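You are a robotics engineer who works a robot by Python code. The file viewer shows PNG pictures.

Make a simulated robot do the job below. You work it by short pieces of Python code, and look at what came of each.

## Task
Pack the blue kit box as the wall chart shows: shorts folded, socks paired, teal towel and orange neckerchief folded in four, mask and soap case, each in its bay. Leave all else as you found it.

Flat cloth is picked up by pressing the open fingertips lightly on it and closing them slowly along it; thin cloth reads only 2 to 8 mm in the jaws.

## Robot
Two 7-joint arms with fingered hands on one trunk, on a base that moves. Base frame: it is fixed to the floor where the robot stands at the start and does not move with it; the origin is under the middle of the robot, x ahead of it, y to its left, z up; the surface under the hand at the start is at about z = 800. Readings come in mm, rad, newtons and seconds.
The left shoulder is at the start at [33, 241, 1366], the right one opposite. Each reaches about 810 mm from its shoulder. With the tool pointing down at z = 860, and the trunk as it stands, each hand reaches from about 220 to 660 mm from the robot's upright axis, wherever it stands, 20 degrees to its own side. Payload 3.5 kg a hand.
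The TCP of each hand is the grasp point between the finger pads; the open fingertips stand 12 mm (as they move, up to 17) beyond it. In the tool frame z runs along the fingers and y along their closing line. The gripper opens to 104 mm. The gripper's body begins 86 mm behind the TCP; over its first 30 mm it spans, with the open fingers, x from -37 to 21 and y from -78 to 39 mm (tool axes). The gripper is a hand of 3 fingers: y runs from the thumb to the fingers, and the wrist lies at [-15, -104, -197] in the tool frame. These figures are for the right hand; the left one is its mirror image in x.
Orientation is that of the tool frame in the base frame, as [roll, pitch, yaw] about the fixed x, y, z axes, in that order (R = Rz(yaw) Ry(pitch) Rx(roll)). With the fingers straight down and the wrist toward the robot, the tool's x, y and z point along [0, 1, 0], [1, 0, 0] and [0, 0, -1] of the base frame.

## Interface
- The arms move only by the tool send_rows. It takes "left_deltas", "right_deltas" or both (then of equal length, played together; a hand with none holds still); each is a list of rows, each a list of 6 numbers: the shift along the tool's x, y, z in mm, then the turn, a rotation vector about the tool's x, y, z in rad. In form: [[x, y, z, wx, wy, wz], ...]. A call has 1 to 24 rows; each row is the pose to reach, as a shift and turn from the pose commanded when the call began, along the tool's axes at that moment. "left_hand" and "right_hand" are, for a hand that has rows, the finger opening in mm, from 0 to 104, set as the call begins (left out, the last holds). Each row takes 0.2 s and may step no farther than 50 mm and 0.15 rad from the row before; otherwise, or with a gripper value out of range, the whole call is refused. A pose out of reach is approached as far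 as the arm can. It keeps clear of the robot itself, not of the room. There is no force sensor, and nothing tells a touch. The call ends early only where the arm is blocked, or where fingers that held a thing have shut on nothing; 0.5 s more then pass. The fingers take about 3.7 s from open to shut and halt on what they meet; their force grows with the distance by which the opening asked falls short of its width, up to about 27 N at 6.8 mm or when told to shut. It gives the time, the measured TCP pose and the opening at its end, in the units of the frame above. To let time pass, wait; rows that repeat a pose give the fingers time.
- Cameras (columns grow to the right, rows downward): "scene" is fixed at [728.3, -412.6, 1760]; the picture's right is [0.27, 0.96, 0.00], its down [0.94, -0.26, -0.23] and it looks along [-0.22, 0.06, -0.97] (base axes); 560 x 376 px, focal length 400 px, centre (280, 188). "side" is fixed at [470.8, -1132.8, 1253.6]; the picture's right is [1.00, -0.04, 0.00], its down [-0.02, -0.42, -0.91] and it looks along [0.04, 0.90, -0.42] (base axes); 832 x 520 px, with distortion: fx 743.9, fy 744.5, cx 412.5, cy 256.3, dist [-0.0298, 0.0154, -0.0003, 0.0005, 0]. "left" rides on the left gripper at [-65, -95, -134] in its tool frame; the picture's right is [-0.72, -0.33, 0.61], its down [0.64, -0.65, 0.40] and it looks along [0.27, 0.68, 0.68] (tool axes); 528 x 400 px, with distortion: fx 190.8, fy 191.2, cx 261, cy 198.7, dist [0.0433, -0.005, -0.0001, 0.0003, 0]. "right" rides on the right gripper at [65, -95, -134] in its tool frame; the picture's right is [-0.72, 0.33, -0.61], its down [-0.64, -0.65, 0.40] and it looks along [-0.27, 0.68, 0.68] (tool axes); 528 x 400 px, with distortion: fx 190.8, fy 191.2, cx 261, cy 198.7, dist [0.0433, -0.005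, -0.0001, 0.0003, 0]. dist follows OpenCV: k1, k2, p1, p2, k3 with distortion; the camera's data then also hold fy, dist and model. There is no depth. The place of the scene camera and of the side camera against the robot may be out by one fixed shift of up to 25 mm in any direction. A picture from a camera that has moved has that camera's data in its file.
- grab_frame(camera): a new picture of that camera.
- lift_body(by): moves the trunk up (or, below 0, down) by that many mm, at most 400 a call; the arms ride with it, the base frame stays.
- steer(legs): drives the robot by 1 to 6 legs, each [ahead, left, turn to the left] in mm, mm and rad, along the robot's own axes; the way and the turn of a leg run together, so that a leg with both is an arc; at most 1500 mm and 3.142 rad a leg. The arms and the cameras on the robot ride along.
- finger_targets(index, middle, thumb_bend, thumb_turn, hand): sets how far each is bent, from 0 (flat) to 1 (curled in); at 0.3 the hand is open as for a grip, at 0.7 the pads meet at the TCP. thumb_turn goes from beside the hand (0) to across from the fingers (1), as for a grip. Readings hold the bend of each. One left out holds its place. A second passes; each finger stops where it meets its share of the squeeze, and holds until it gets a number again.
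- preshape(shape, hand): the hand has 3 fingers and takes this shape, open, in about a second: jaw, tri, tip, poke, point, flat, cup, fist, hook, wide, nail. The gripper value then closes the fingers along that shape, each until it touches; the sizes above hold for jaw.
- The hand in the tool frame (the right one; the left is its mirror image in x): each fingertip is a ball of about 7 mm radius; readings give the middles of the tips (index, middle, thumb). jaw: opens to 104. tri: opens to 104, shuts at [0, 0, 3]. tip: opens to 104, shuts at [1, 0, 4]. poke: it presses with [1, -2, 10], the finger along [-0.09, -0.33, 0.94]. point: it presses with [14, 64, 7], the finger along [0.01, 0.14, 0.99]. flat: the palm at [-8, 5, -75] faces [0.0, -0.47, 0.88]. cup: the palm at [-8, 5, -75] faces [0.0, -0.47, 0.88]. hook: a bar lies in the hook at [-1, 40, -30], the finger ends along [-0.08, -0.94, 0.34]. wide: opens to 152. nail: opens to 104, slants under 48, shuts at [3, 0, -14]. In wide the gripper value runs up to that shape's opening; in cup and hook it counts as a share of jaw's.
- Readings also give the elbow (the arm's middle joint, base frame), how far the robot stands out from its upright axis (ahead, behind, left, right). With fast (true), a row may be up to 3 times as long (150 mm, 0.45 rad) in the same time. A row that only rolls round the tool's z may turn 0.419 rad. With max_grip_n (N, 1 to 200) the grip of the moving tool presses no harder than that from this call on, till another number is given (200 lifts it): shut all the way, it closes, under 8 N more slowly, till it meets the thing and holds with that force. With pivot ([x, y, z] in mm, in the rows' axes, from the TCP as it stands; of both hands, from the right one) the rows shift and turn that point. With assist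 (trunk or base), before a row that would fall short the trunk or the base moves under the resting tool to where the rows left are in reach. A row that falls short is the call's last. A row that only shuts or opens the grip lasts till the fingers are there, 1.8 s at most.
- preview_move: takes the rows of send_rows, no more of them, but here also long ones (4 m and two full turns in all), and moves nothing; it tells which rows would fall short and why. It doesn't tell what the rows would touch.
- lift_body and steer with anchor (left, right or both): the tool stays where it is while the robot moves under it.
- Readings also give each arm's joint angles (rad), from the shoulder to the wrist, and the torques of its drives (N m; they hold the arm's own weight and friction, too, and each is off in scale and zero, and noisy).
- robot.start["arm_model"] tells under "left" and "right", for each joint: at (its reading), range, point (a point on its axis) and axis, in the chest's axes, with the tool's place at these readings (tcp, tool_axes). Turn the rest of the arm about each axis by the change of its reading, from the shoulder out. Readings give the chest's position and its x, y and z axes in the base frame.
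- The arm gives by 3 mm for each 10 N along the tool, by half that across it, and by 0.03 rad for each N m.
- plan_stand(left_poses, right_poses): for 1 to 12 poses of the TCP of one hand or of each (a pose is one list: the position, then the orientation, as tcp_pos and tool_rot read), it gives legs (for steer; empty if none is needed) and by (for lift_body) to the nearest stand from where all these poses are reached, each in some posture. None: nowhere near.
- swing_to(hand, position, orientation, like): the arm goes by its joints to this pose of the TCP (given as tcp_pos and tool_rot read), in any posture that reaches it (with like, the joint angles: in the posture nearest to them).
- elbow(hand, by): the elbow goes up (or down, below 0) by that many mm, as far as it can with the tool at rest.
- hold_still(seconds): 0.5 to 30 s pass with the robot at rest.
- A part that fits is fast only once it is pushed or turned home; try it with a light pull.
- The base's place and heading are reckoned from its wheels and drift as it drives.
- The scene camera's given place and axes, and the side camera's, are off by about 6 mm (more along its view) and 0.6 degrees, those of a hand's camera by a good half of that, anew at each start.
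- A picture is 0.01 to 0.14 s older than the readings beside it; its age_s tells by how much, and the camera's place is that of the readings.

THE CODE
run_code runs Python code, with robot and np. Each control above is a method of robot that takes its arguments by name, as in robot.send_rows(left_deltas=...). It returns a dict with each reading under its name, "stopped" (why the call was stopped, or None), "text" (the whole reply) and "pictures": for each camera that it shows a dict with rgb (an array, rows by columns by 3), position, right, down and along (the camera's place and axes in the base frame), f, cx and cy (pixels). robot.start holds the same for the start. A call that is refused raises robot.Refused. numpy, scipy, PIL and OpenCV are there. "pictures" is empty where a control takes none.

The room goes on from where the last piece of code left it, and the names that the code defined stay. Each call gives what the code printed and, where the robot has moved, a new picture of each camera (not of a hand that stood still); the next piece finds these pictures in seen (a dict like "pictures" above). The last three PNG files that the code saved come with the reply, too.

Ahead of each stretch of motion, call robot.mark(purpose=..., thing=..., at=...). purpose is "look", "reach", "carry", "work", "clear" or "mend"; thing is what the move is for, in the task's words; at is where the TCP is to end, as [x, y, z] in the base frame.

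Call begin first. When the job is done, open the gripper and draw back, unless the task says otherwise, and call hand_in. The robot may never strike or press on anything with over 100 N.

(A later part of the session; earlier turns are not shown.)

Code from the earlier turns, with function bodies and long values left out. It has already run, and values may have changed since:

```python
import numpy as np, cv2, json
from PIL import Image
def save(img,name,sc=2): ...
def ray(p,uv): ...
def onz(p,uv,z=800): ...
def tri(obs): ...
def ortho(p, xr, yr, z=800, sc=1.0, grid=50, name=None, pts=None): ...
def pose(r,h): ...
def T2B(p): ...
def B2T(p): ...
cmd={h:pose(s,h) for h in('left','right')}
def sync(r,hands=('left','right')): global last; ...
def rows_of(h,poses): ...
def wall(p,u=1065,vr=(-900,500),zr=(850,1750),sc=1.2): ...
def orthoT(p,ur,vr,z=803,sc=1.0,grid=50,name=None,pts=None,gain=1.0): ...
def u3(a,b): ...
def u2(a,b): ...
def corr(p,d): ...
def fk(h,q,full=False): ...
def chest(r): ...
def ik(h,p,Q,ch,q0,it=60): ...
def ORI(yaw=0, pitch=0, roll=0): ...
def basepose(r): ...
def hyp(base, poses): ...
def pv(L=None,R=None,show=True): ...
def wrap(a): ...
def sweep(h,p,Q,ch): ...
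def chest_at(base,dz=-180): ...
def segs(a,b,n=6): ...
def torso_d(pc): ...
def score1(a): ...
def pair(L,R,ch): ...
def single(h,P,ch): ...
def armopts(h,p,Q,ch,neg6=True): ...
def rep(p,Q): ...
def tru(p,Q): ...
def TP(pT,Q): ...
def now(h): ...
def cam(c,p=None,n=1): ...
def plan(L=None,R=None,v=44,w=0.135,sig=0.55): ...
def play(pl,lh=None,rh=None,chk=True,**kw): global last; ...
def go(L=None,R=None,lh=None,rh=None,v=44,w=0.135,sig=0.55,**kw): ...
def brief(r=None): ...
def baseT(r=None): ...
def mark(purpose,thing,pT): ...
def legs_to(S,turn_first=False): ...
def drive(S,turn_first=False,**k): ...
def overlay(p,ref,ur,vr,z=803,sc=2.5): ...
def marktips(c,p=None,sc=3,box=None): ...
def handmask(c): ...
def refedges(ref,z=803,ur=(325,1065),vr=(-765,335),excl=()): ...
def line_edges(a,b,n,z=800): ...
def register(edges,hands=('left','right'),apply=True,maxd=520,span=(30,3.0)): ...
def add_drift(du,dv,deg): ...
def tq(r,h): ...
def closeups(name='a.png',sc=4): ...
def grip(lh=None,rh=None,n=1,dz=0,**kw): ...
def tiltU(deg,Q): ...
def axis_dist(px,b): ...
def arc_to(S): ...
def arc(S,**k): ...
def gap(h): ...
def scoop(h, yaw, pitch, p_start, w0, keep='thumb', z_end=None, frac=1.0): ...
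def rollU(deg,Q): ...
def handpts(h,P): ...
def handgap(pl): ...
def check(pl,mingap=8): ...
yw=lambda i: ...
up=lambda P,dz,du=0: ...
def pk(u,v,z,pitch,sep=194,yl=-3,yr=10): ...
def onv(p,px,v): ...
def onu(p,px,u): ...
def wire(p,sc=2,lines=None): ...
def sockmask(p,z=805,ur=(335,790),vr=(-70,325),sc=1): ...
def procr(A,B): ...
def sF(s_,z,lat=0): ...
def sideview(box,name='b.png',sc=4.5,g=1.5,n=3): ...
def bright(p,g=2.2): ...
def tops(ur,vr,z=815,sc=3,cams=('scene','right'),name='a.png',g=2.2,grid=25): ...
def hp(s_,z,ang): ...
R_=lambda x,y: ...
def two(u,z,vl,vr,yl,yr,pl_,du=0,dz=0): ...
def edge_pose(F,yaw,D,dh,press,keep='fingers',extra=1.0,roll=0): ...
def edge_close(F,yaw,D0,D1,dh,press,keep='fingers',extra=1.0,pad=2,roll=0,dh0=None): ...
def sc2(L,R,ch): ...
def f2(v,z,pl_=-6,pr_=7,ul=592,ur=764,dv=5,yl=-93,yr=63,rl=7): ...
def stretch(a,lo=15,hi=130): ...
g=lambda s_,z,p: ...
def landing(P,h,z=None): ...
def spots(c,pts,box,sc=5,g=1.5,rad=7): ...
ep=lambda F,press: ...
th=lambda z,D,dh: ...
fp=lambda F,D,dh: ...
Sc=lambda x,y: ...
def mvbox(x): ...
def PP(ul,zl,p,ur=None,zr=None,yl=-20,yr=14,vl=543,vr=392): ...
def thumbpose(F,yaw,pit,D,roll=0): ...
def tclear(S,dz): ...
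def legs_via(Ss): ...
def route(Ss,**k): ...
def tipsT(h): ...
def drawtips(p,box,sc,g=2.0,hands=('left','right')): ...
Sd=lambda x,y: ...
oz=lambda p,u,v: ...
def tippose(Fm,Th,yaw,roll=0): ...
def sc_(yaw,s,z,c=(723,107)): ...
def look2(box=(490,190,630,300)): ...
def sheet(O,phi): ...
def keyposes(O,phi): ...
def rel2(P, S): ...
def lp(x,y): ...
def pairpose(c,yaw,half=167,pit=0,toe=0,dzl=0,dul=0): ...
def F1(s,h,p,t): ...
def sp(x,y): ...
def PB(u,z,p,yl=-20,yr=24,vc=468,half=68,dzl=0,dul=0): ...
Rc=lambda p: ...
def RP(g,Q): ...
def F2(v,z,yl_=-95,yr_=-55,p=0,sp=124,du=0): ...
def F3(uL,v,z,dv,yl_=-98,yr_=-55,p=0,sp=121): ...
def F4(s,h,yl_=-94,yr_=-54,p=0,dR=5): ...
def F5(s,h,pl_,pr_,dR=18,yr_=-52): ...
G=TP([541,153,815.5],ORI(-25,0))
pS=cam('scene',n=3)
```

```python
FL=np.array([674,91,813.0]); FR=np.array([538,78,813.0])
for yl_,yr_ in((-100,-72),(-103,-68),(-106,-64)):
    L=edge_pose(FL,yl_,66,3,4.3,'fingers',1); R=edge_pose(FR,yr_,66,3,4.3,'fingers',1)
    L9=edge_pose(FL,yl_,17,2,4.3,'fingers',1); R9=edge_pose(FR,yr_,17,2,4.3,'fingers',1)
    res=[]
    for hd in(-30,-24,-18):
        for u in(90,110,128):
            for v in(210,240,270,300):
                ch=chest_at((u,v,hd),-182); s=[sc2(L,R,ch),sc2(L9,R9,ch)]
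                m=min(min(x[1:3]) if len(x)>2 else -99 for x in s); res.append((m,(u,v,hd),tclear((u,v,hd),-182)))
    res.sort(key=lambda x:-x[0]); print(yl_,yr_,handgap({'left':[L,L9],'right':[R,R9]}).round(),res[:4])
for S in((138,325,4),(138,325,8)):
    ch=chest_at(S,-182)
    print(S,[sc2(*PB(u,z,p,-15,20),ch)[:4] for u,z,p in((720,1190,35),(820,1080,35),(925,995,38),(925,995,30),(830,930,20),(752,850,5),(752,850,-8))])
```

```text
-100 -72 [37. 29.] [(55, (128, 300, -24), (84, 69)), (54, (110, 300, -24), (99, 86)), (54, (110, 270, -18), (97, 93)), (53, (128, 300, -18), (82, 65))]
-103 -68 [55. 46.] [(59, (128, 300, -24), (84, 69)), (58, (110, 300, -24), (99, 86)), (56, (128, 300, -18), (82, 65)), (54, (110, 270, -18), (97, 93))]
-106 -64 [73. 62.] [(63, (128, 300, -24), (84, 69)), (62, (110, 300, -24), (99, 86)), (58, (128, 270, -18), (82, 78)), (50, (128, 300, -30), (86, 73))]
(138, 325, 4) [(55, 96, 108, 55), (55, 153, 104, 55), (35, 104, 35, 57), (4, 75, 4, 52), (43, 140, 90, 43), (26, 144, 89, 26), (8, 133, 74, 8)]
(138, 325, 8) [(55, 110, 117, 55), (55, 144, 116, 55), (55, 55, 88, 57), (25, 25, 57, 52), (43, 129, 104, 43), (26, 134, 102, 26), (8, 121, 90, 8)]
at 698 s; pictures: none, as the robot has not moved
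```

```python
S=(118,285,-21); yl,yr=-102,-69
L=edge_pose(FL,yl,66,3,4.3,'fingers',1); R=edge_pose(FR,yr,66,3,4.3,'fingers',1)
Lr=rel2(up(L,75),S); Rr=rel2(up(R,75),S); print(B2T(Lr[0]).round(),B2T(Rr[0]).round())
mark('reach','orange neckerchief',[606,110,812])
go([Lr],[Rr],lh=51,rh=51); brief()
arc(S); brief()
pS=cam('scene',n=3); pD=cam('side',n=3)
save(drawtips(pD,(360,120,600,320),4.5,1.4),'b.png',1)
tops((480,730),(20,190),805,3,('scene','left','right'),'a.png',1.4,20)
```

```text
[644.  21. 885.] [489.  13. 885.]
t 700.1 stopped None
  left T [643.2  20.  885.2] w 50.9 err [-0.3  0.4 -0.2] 0.007 tipz [876.  876.2 872.8] q [ 1.1   0.19 -0.66  1.09  1.21 -1.39 -0.91] elbow [ 502.  332. 1028.]
  right T [488.4  13.6 885.2] w 50.6 err [ 0.1  0.7 -0.2] 0.002 tipz [876.1 875.9 872.7] q [ 1.52  0.01 -1.74  1.69  0.95 -2.01  2.49] elbow [ 337. -137. 1122.]
  base [ 89.6 209.5 -23.9] chest z 1186.5
t 701.5 stopped None
  left T [679.3 120.5 885.4] w 50.9 err [0. 0. 0.] 0.0 tipz [876.3 876.4 873. ] q [ 1.09  0.19 -0.66  1.09  1.21 -1.39 -0.91] elbow [ 523.  425. 1028.]
  right T [525.1 106.5 885.2] w 50.6 err [0. 0. 0.] 0.0 tipz [876.  875.8 872.8] q [ 1.52  0.01 -1.74  1.69  0.95 -2.01  2.48] elbow [ 380.  -52. 1122.]
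  base [117.2 285.2 -21.2] chest z 1186.5
at 701 s; pictures: scene, right, left, side, b.png, a.png
```

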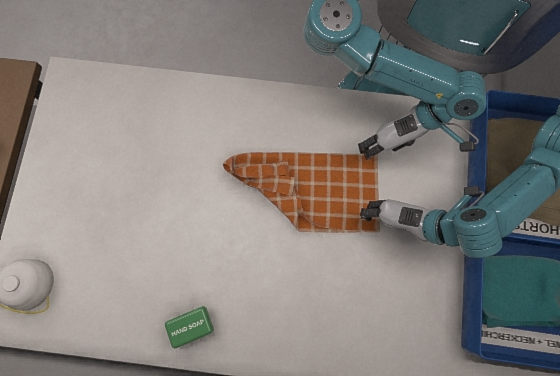

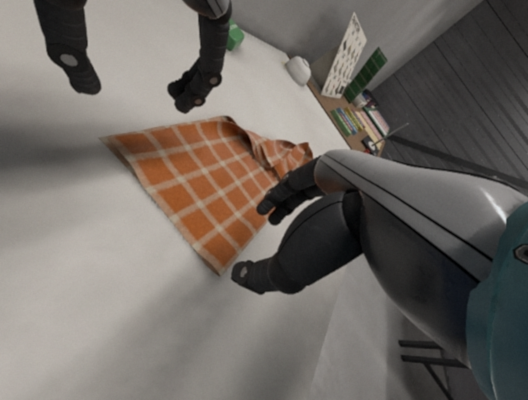

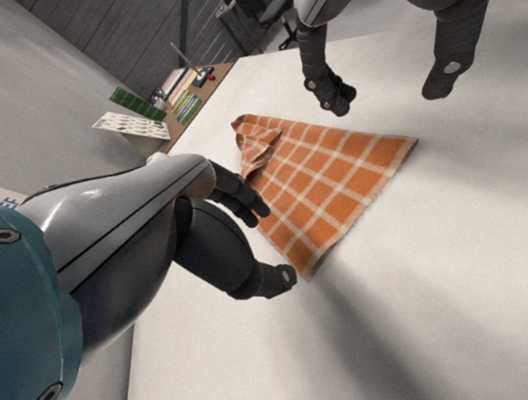

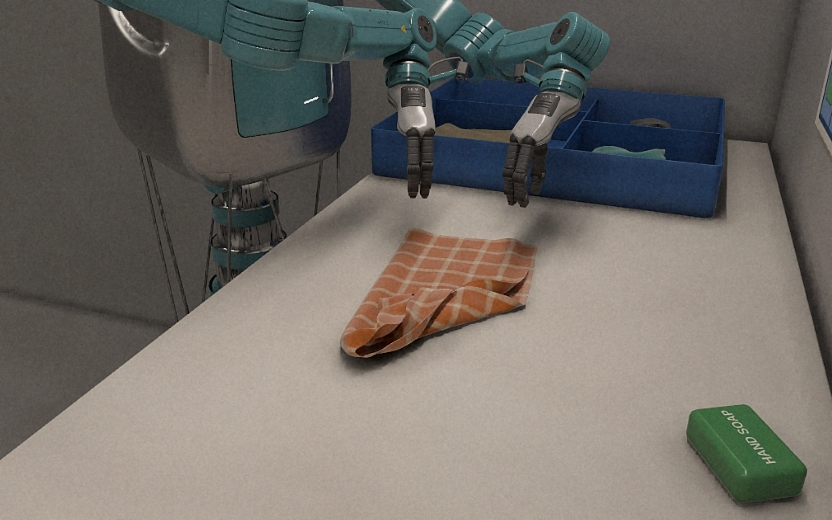

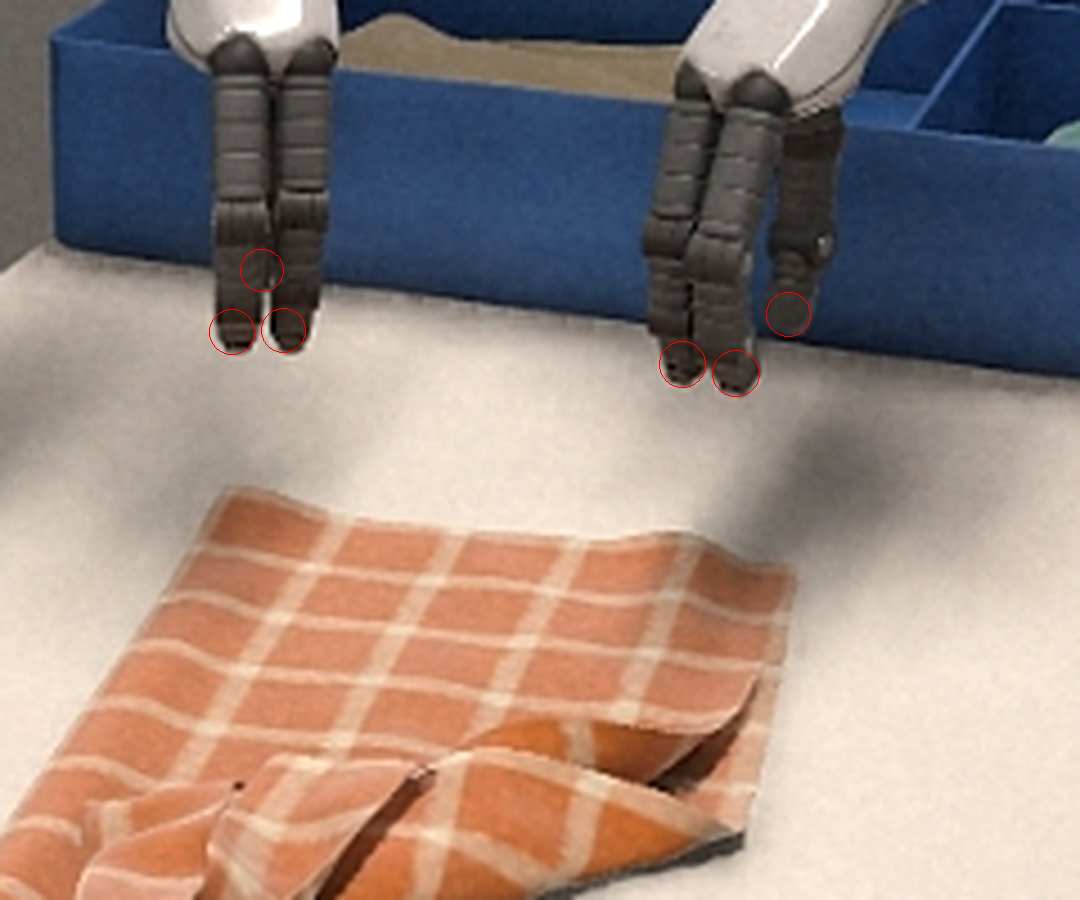

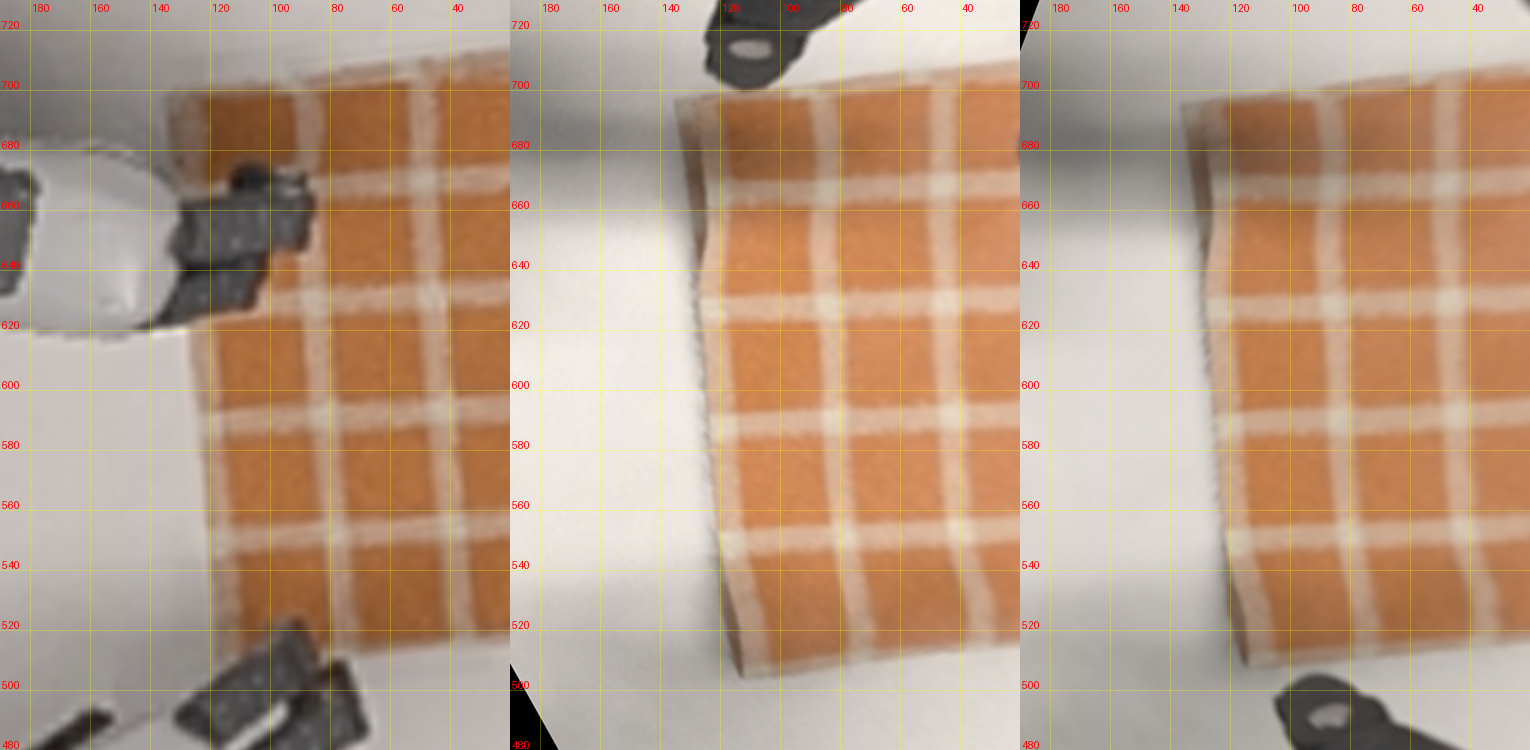

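```python
FL=np.array([671,91,813.0]); FR=np.array([536,78,813.0])
L=edge_pose(FL,yl,65,3.6,4.2,'fingers',1); R=edge_pose(FR,yr,65,3.6,4.2,'fingers',1)
print(landing(L,'left').round(1),landing(R,'right').round(1))
go(L=[up(L,22),L],R=[up(R,22),R],v=[22,9]); brief()
closeups('a.png',3.5)
save(np.hstack([np.clip(cam('left',n=2)['rgb'][60:330,220:470]*1.3,0,255).astype(np.uint8),np.clip(cam('right',n=2)['rgb'][60:330,80:330]*1.3,0,255).astype(np.uint8)]),'a.png',3.2)
```

```text
[[664.8  91.4 808.5]
 [682.   88.5 808.7]
 [684.7 155.  804.4]] [[541.3  79.3 808.5]
 [526.2  73.3 808.3]
 [512.6 139.3 804.4]]
t 703.3 stopped None
  left T [678.1 123.  813.7] w 51.2 err [ 0.3 -0.   3.5] 0.009 tipz [804.7 804.9 801.2] q [ 1.02  0.16 -0.66  0.94  1.2  -1.26 -1.08] elbow [ 508.  419. 1009.]
  right T [524.6 109.2 813.9] w 50.6 err [0.3 0.7 3.7] 0.009 tipz [804.9 804.6 801.7] q [ 1.39 -0.02 -1.83  1.56  0.81 -1.9   2.49] elbow [ 371.  -38. 1080.]
  base [117.4 285.6 -21.2] chest z 1187.1
at 703 s; pictures: scene, right, left, side, a.png
```

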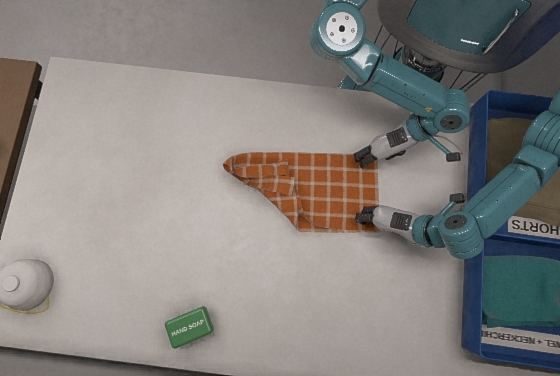

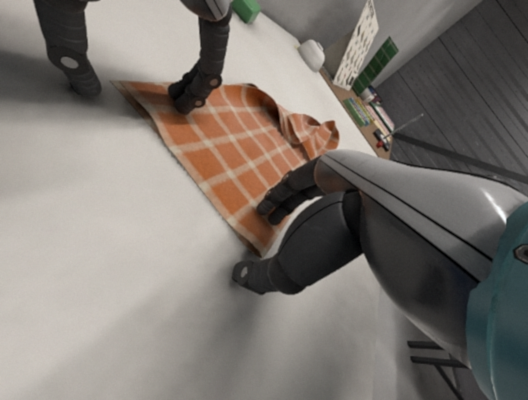

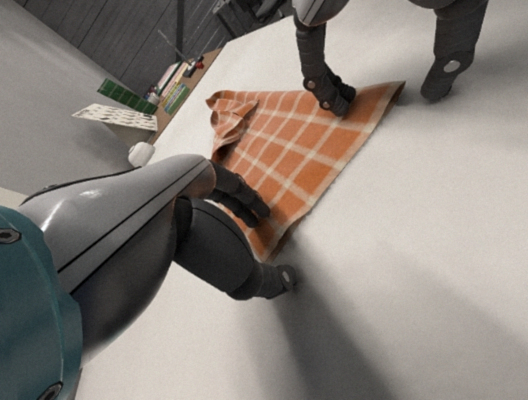

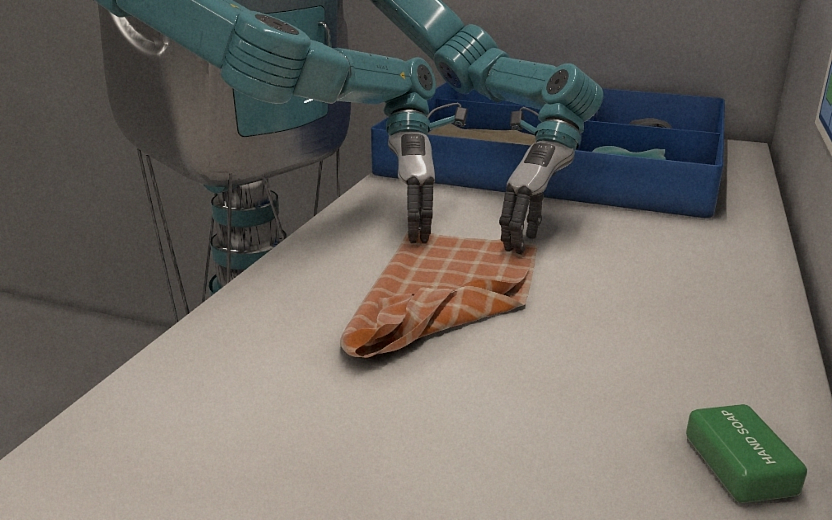

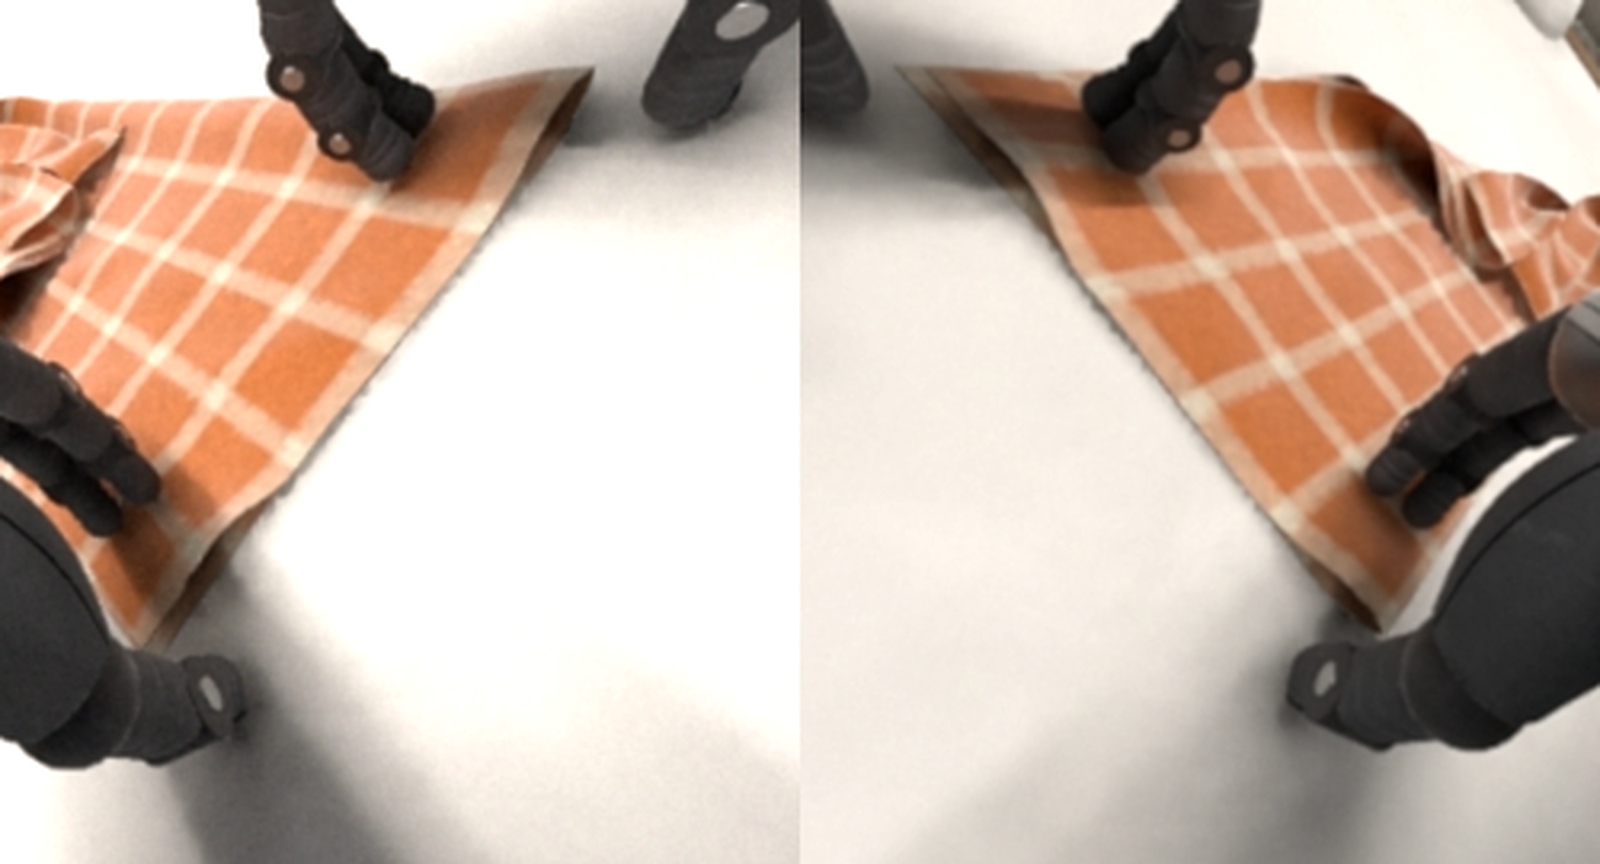

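```python
mark('work','orange neckerchief',[604,92,850])
cl=edge_close(FL,yl,65,17,3.0,4.4,'fingers',1,dh0=3.8); cr=edge_close(FR,yr,65,17,3.0,4.4,'fingers',1,dh0=3.8)
play({'left':cl,'right':cr},0,0); brief(); print(gap('left'),gap('right'))
pl_,_=now('left'); pr_,_=now('right')
go(L=[up(cmd['left'],14),TP(pl_+[0,-3,42],ORI(yl,10))],R=[up(cmd['right'],14),TP(pr_+[0,-3,42],ORI(yr,10))],v=[10,16]); print(gap('left'),gap('right'))
save(np.hstack([np.clip(cam('left',n=2)['rgb'][60:330,220:470]*1.3,0,255).astype(np.uint8),np.clip(cam('right',n=2)['rgb'][60:330,80:330]*1.3,0,255).astype(np.uint8)]),'a.png',3.2)
sideview((370,170,590,310),'b.png',5,1.4)
```

```text
t 706.0 stopped None
  left T [673.2 100.2 814.8] w 0.0 err [0.3 0.3 4.1] 0.008 tipz [804.4 803.8 803. ] q [ 0.99  0.13 -0.61  0.91  1.27 -1.21 -1.17] elbow [ 502.  413. 1002.]
  right T [533.6  87.4 814.3] w 1.0 err [0.8 0.9 3.6] 0.006 tipz [806.  807.  803.1] q [ 1.36 -0.03 -1.85  1.53  0.7  -1.97  2.46] elbow [ 368.  -36. 1071.]
  base [117.5 285.5 -21.2] chest z 1186.5
[-2.8 -0.5  9.8  7.6] [-2.3 -0.2 10.3  9.8]
[-4.6 -2.9  7.   3.8] [-5.5 -2.3  5.4  7.5]
at 708 s; pictures: scene, right, left, side, a.png, b.png
```

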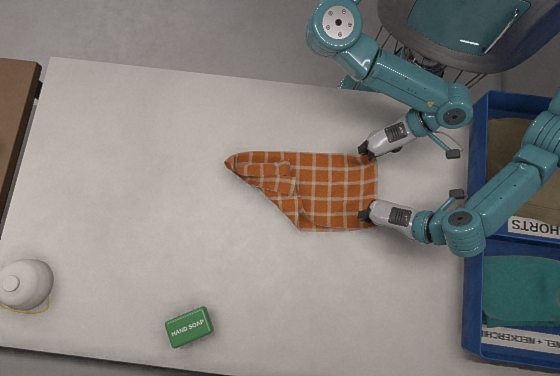

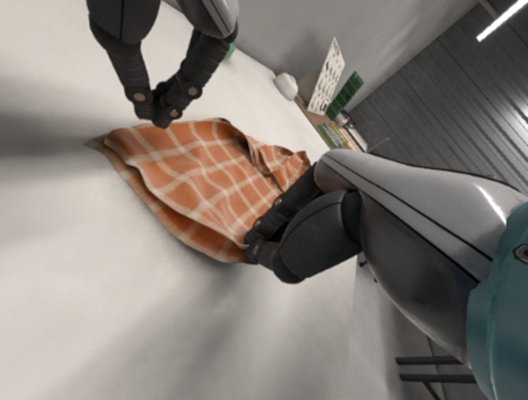

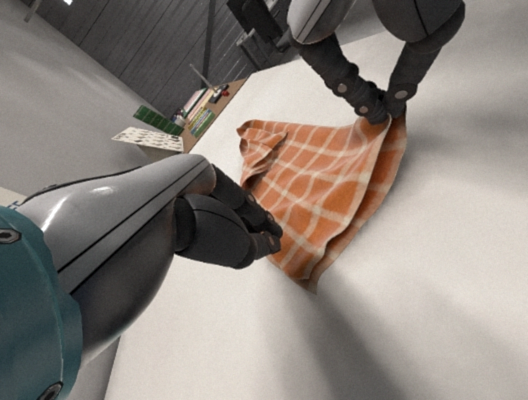

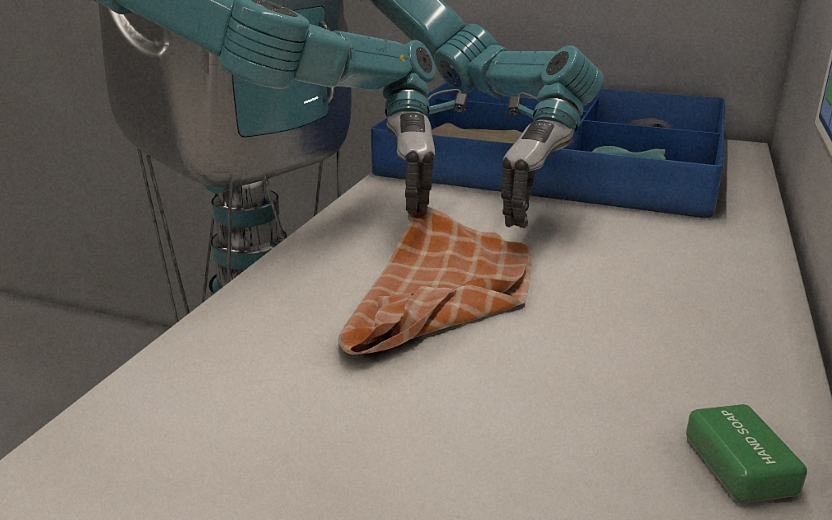

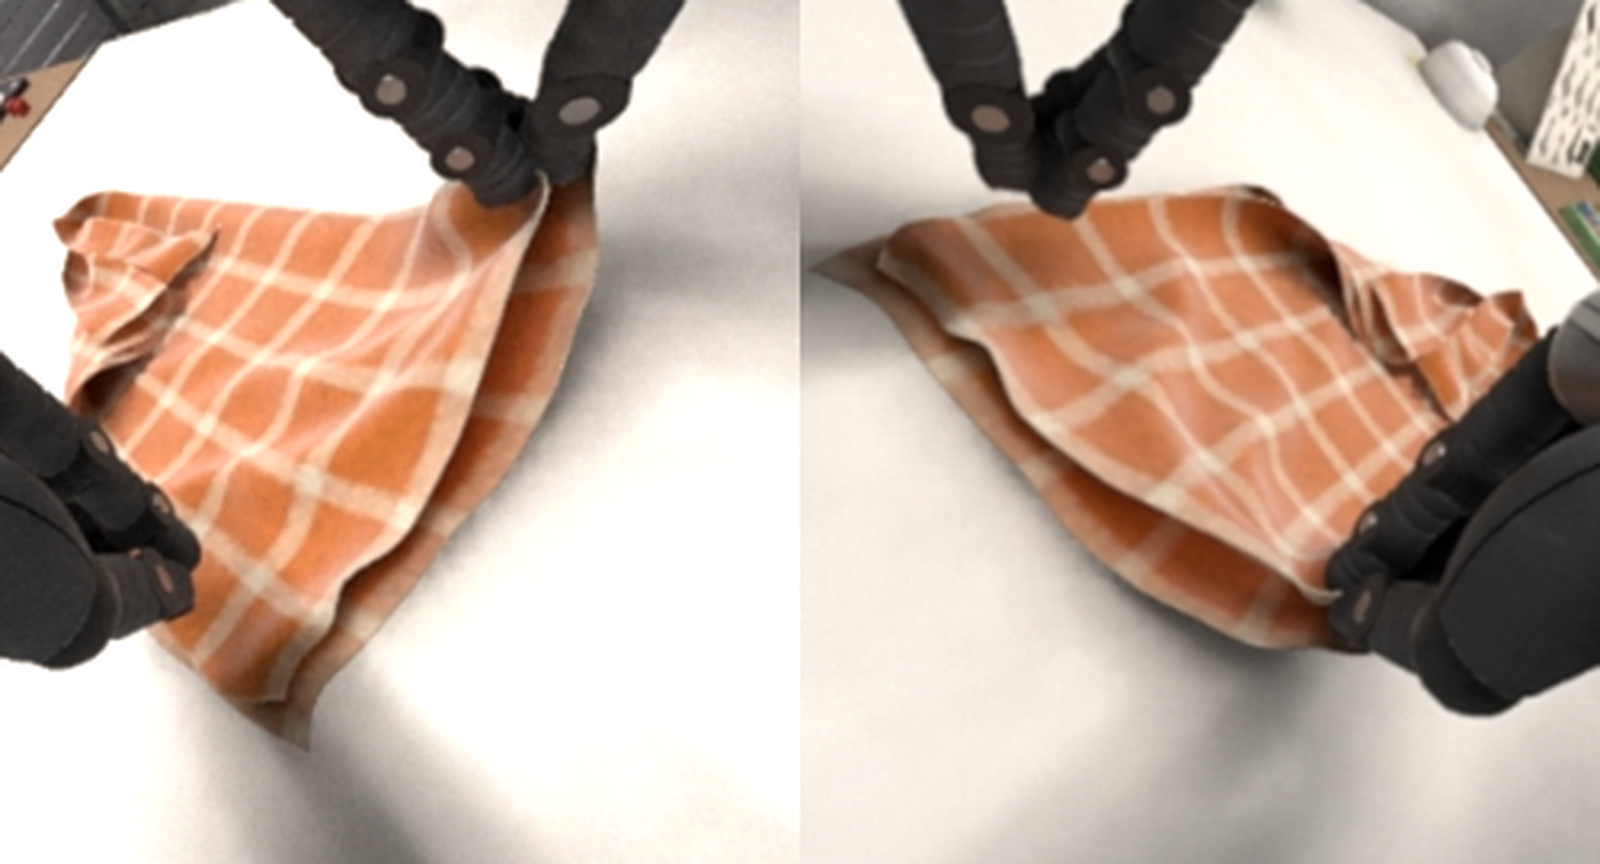

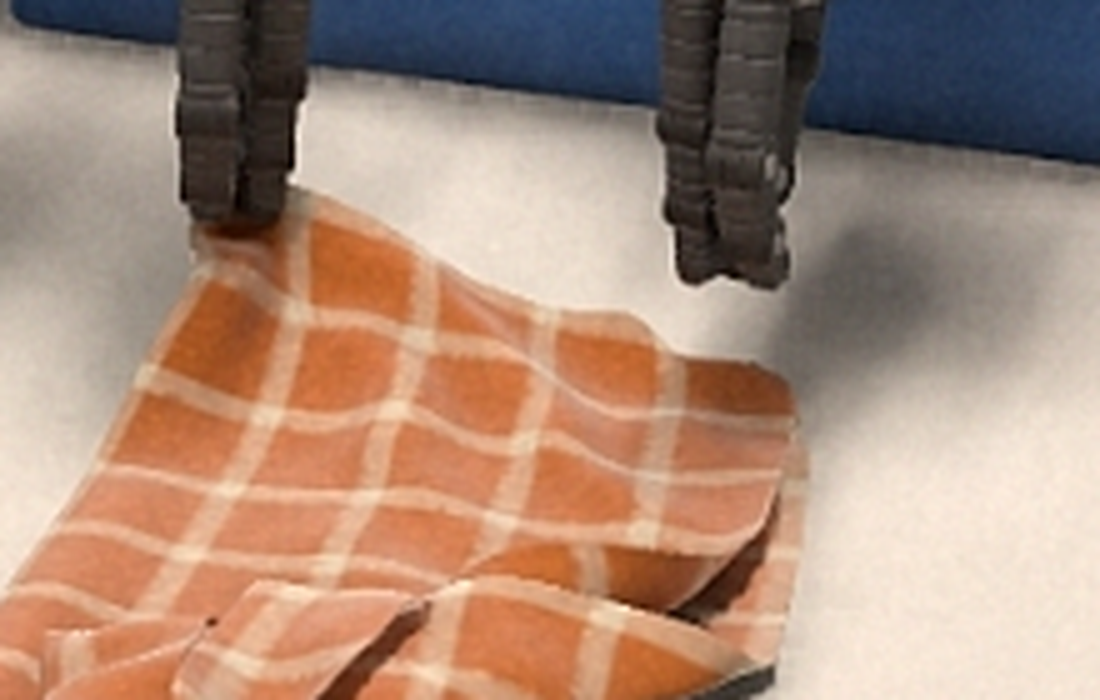

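```python
tops((600,730),(30,170),804,5,('left','right'),'a.png',1.3,10)
pL=cam('left',n=4); pR=cam('right',n=4)
def lp(x,y): return np.array([[220+x/3.2-.5,60+y/3.2-.5]])
def rp(x,y): return np.array([[80+(x-800)/3.2-.5,60+y/3.2-.5]])
for nm,a,b__ in(('bottom corner',lp(308,750),rp(810,270)),('top corner',lp(283,701),rp(882,258)),('top s1 edge',lp(335,612),rp(950,328)),('top cross',lp(258,582),rp(1040,305)),('top s2 edge',lp(412,522),rp(1030,425))):
    X,er=tri([(pL,a),(pR,b__)]); print(nm,B2T(X).round(1),er)
```

```text
bottom corner [679.4 132.9 801.5] [0.8, 0.8]
top corner [674.7 122.4 810.6] [0.3, 0.3]
top s1 edge [646.  122.8 819.5] [1.1, 1.1]
top cross [658.6  86.3 806.6] [0.6, 0.6]
top s2 edge [614.9 120.9 819.8] [1.2, 1.2]
at 708 s; pictures: a.png
```

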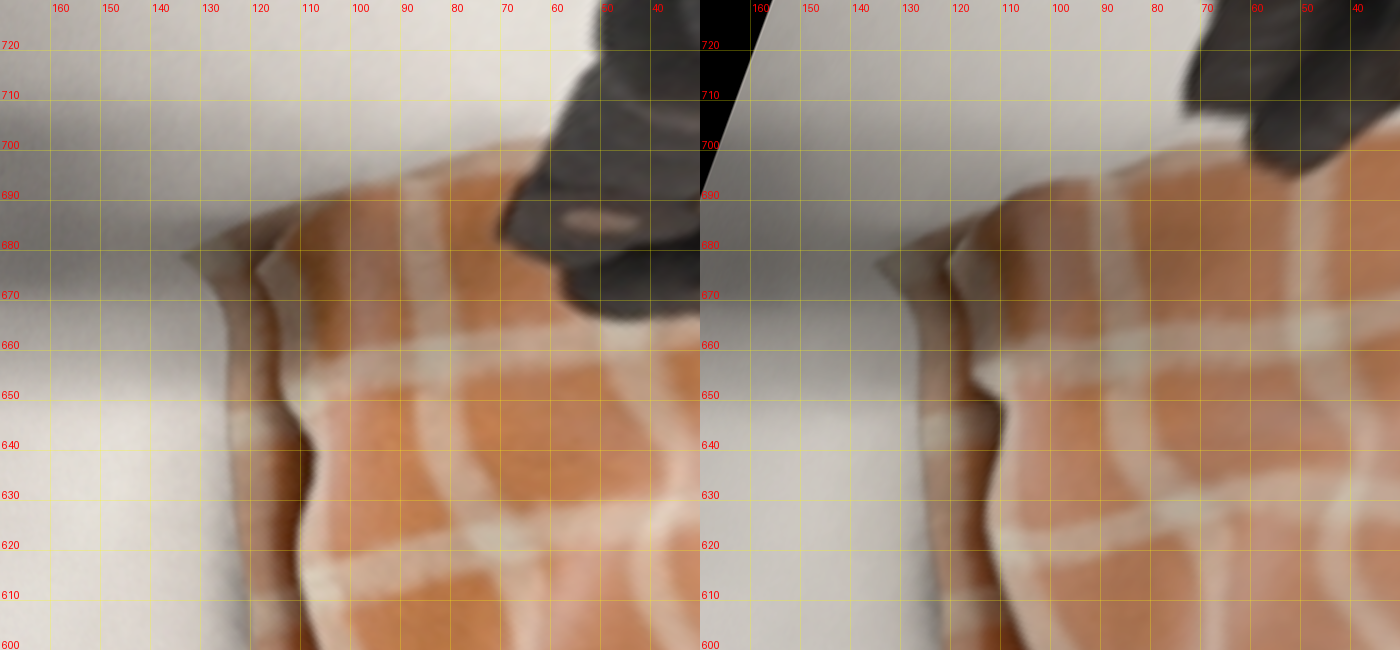

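```python
mark('mend','orange neckerchief',[667,75,812])
yl=-93; FL=np.array([666,62,812.5])
L=edge_pose(FL,yl,54,0.8,4.0,'fingers',1)
pr_,_=now('right'); Rn=TP(pr_+[3,0,-10],ORI(-60,10))
cl=edge_close(FL,yl,54,17,0.8,4.0,'fingers',1)
print(handgap({'left':[L]+cl,'right':[Rn]*(len(cl)+1)}).round())
go(L=[up(L,32)],R=[Rn],lh=40,v=2.6,w=0.03); print(gap('left'))
t=landing(L,'left'); print(t.round(1)); t[:,2]=806
save(np.hstack([spots('left',t,(200,130,400,330),4,1.3),spots('right',t,(40,50,240,250),4,1.3)]),'a.png',1)
```

```text
[40. 41. 42. 42. 43. 44. 45. 45. 45. 45.]
[41.8 42.3 55.5 55. ]
[[660.   62.2 808.6]
 [677.5  61.8 808.1]
 [668.5 117.4 808.1]]
at 711 s; pictures: scene, right, left, side, a.png
```

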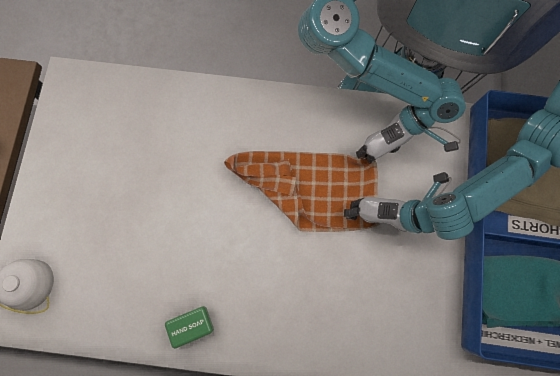

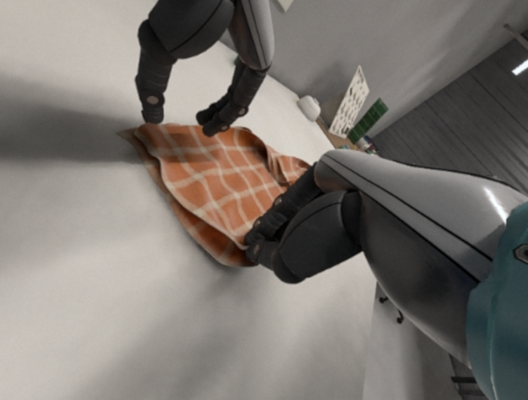

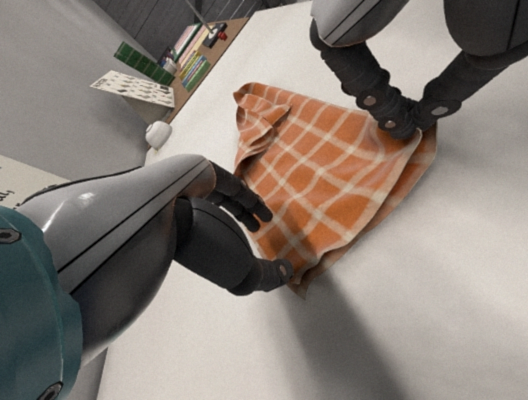

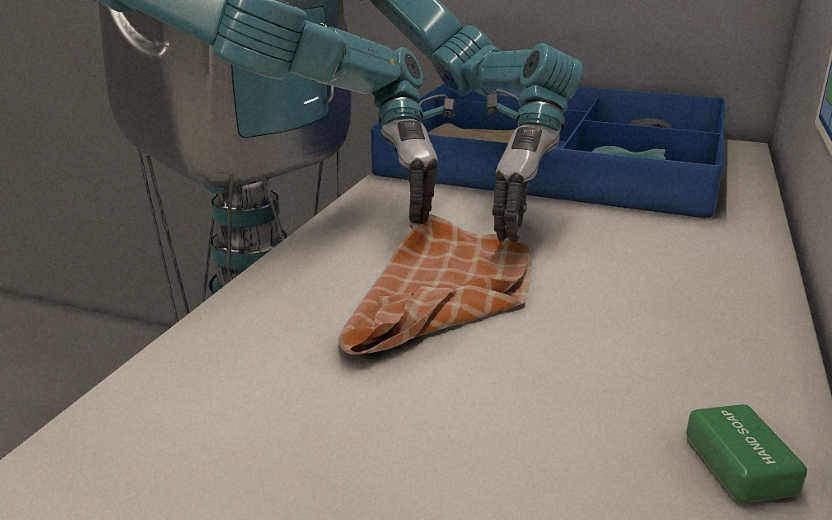

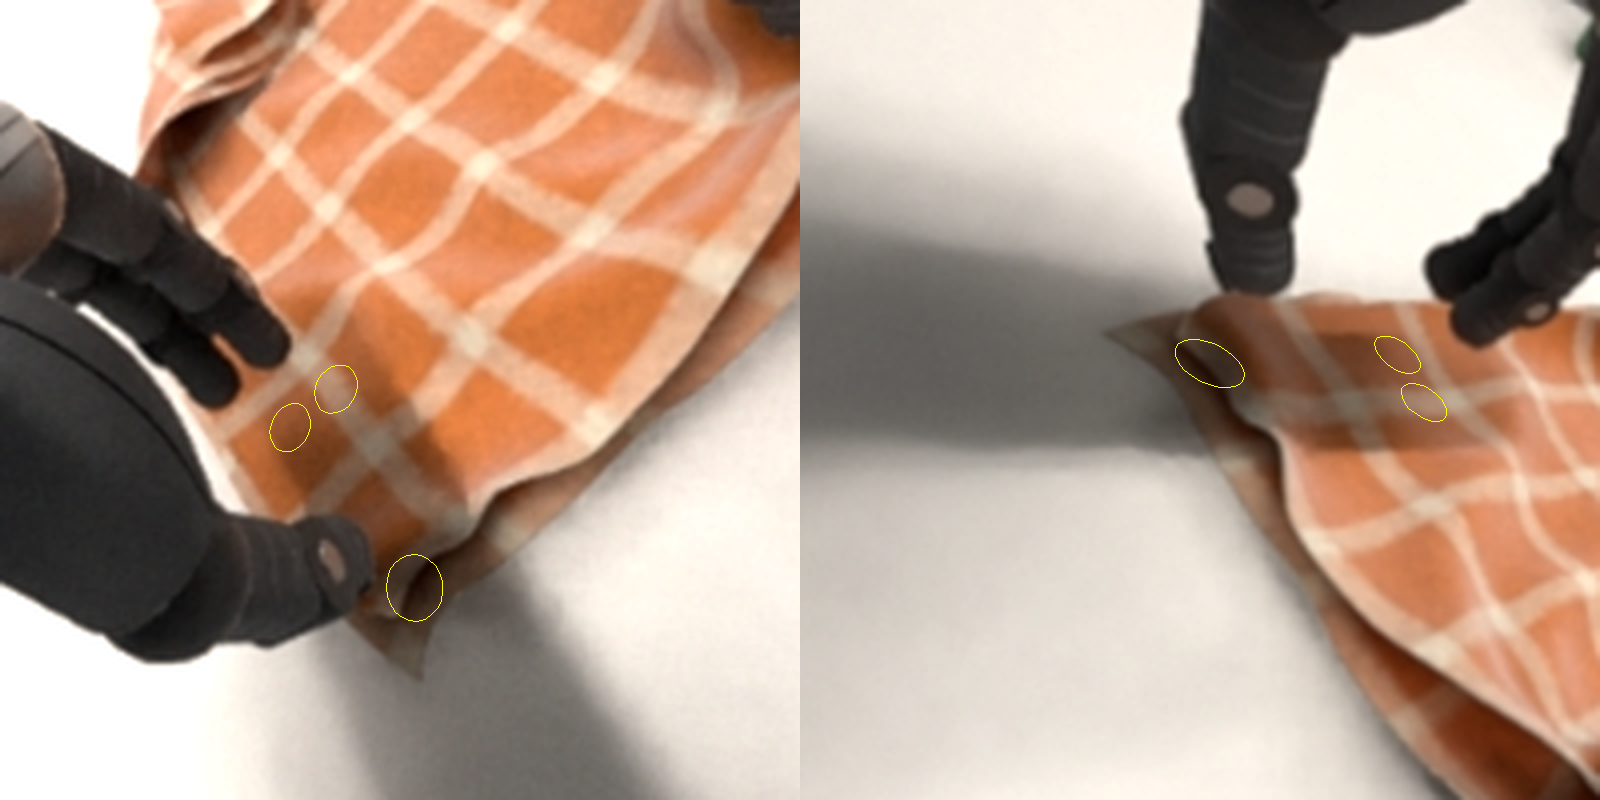

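```python
FL=np.array([664.5,60,812.5]); L=edge_pose(FL,yl,55,0.8,4.0,'fingers',1)
go(L=[L],v=10); brief()
play({'left':edge_close(FL,yl,55,17,0.8,4.0,'fingers',1)},0,None); brief(); print(gap('left'),gap('right'))
save(np.hstack([np.clip(cam('left',n=2)['rgb'][130:330,200:400]*1.3,0,255).astype(np.uint8),np.clip(cam('right',n=2)['rgb'][60:260,80:280]*1.3,0,255).astype(np.uint8)]),'a.png',4)
sideview((440,190,590,290),'b.png',6,1.4)
```

```text
t 712.1 stopped None
  left T [665.8  87.6 813.2] w 39.0 err [-0.2  0.1  1.8] 0.002 tipz [803.4 802.8 802.9] q [ 1.    0.1  -0.71  1.02  1.05 -1.18 -0.8 ] elbow [ 499.  405. 1001.]
  right T [535.6  83.4 842.5] w 0.0 err [-0.2 -0.  -0.2] 0.003 tipz [832.6 834.1 832.4] q [ 1.51  0.03 -1.92  1.7   0.78 -1.88  2.43] elbow [ 377.  -58. 1113.]
  base [117.4 285.6 -21.2] chest z 1186.2
t 714.5 stopped None
  left T [664.7  68.1 814.5] w 0.0 err [-0.3 -0.6  2.8] 0.002 tipz [804.4 803.7 803.5] q [ 1.02  0.06 -0.7   0.95  1.05 -1.14 -0.83] elbow [ 497.  390. 1005.]
  right T [535.4  83.5 842.6] w 0.0 err [-0.3  0.  -0.1] 0.003 tipz [832.7 834.2 832.5] q [ 1.51  0.03 -1.92  1.7   0.78 -1.88  2.43] elbow [ 377.  -58. 1113.]
  base [117.4 285.6 -21.2] chest z 1186.1
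[ 2.2  5.  15.2 14.6] [-4.7 -3.   5.4  7.5]
at 715 s; pictures: scene, left, side, a.png, b.png
```

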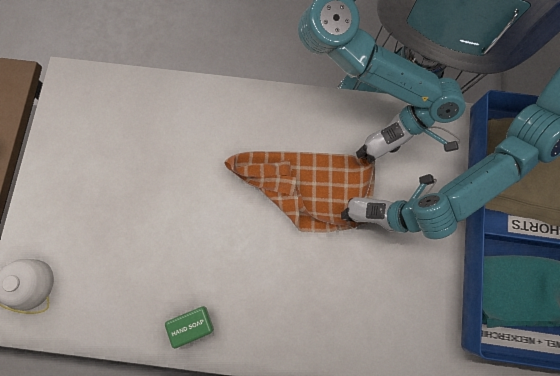

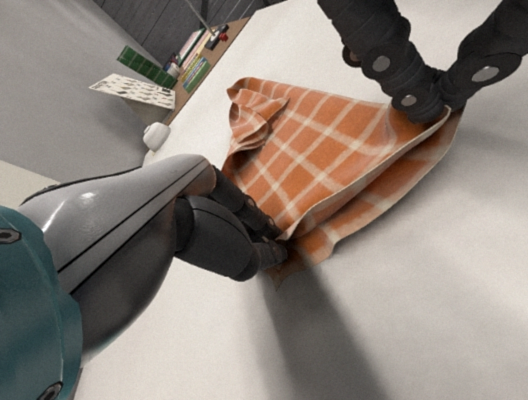

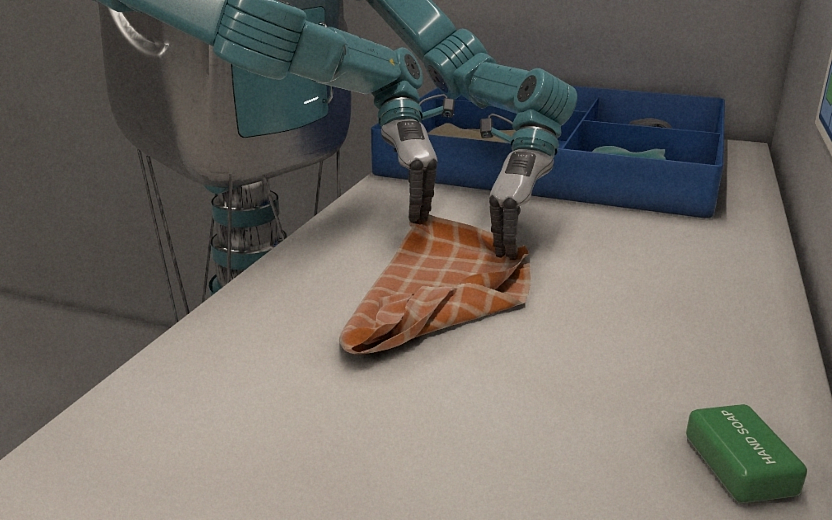

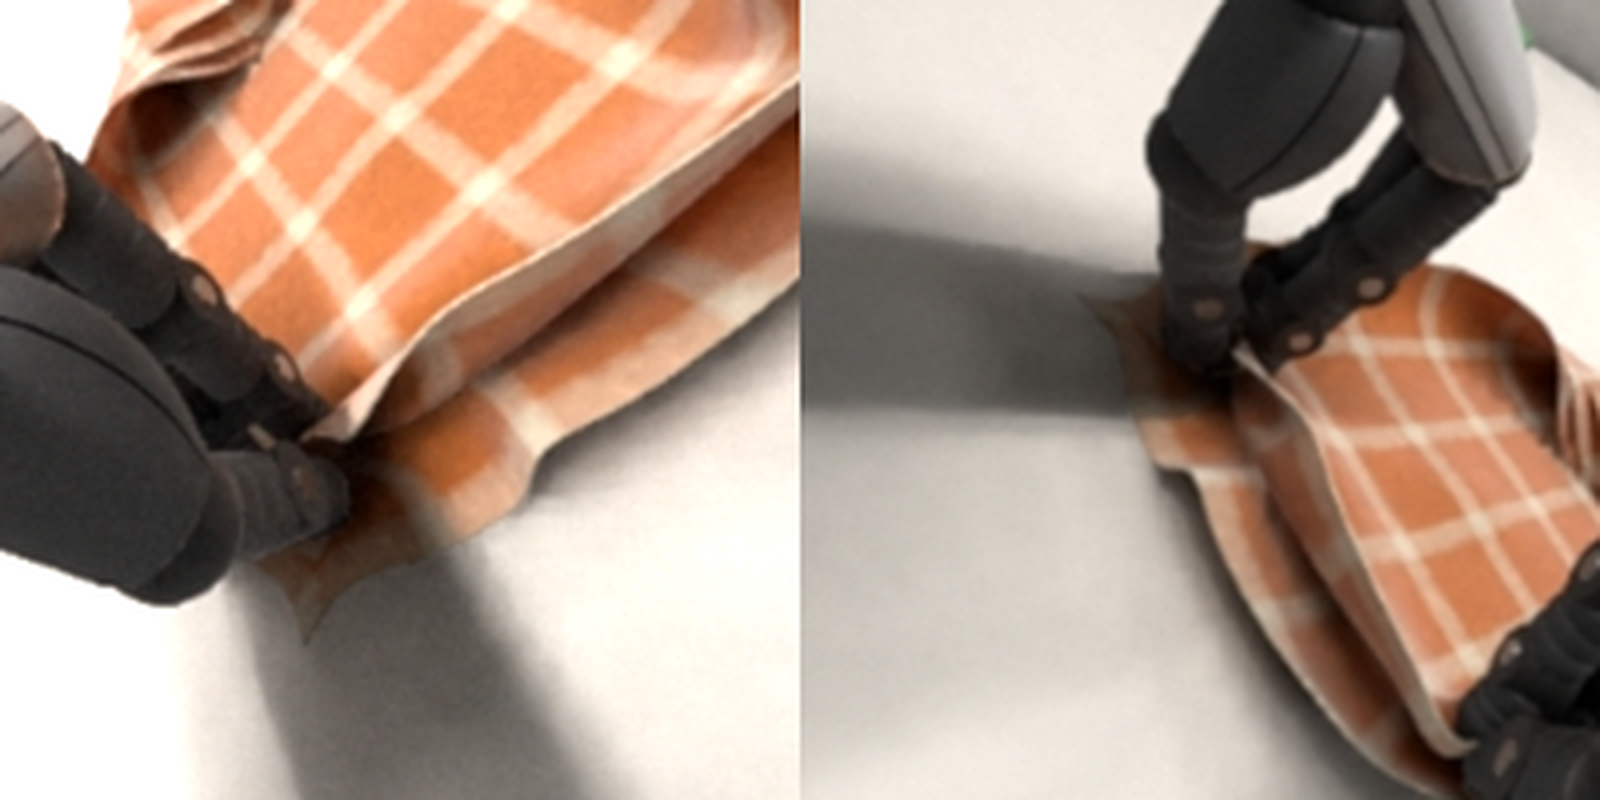

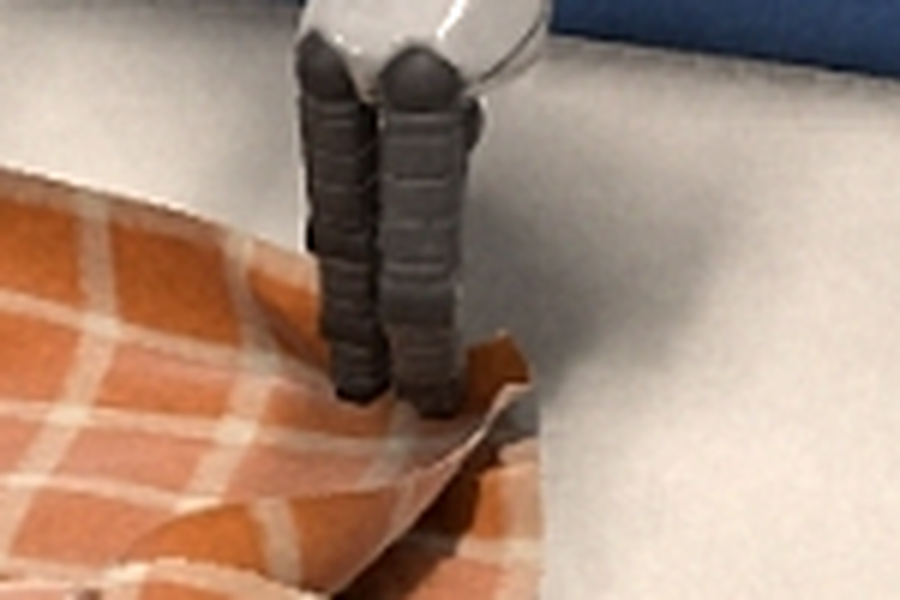

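```python
go(L=[up(cmd['left'],12),TP([665,68,843],ORI(yl,6))],v=[8,12]); print(gap('left'),gap('right'))
save(np.hstack([np.clip(cam('left',n=2)['rgb'][130:330,200:400]*1.4,0,255).astype(np.uint8),np.clip(cam('right',n=2)['rgb'][60:260,80:280]*1.4,0,255).astype(np.uint8)]),'a.png',4)
sideview((440,190,590,290),'b.png',6,1.4)
```

```text
[ 2.3  5.2 14.8 14.8] [-4.7 -3.   5.4  7.5]
at 716 s; pictures: scene, left, side, a.png, b.png
```

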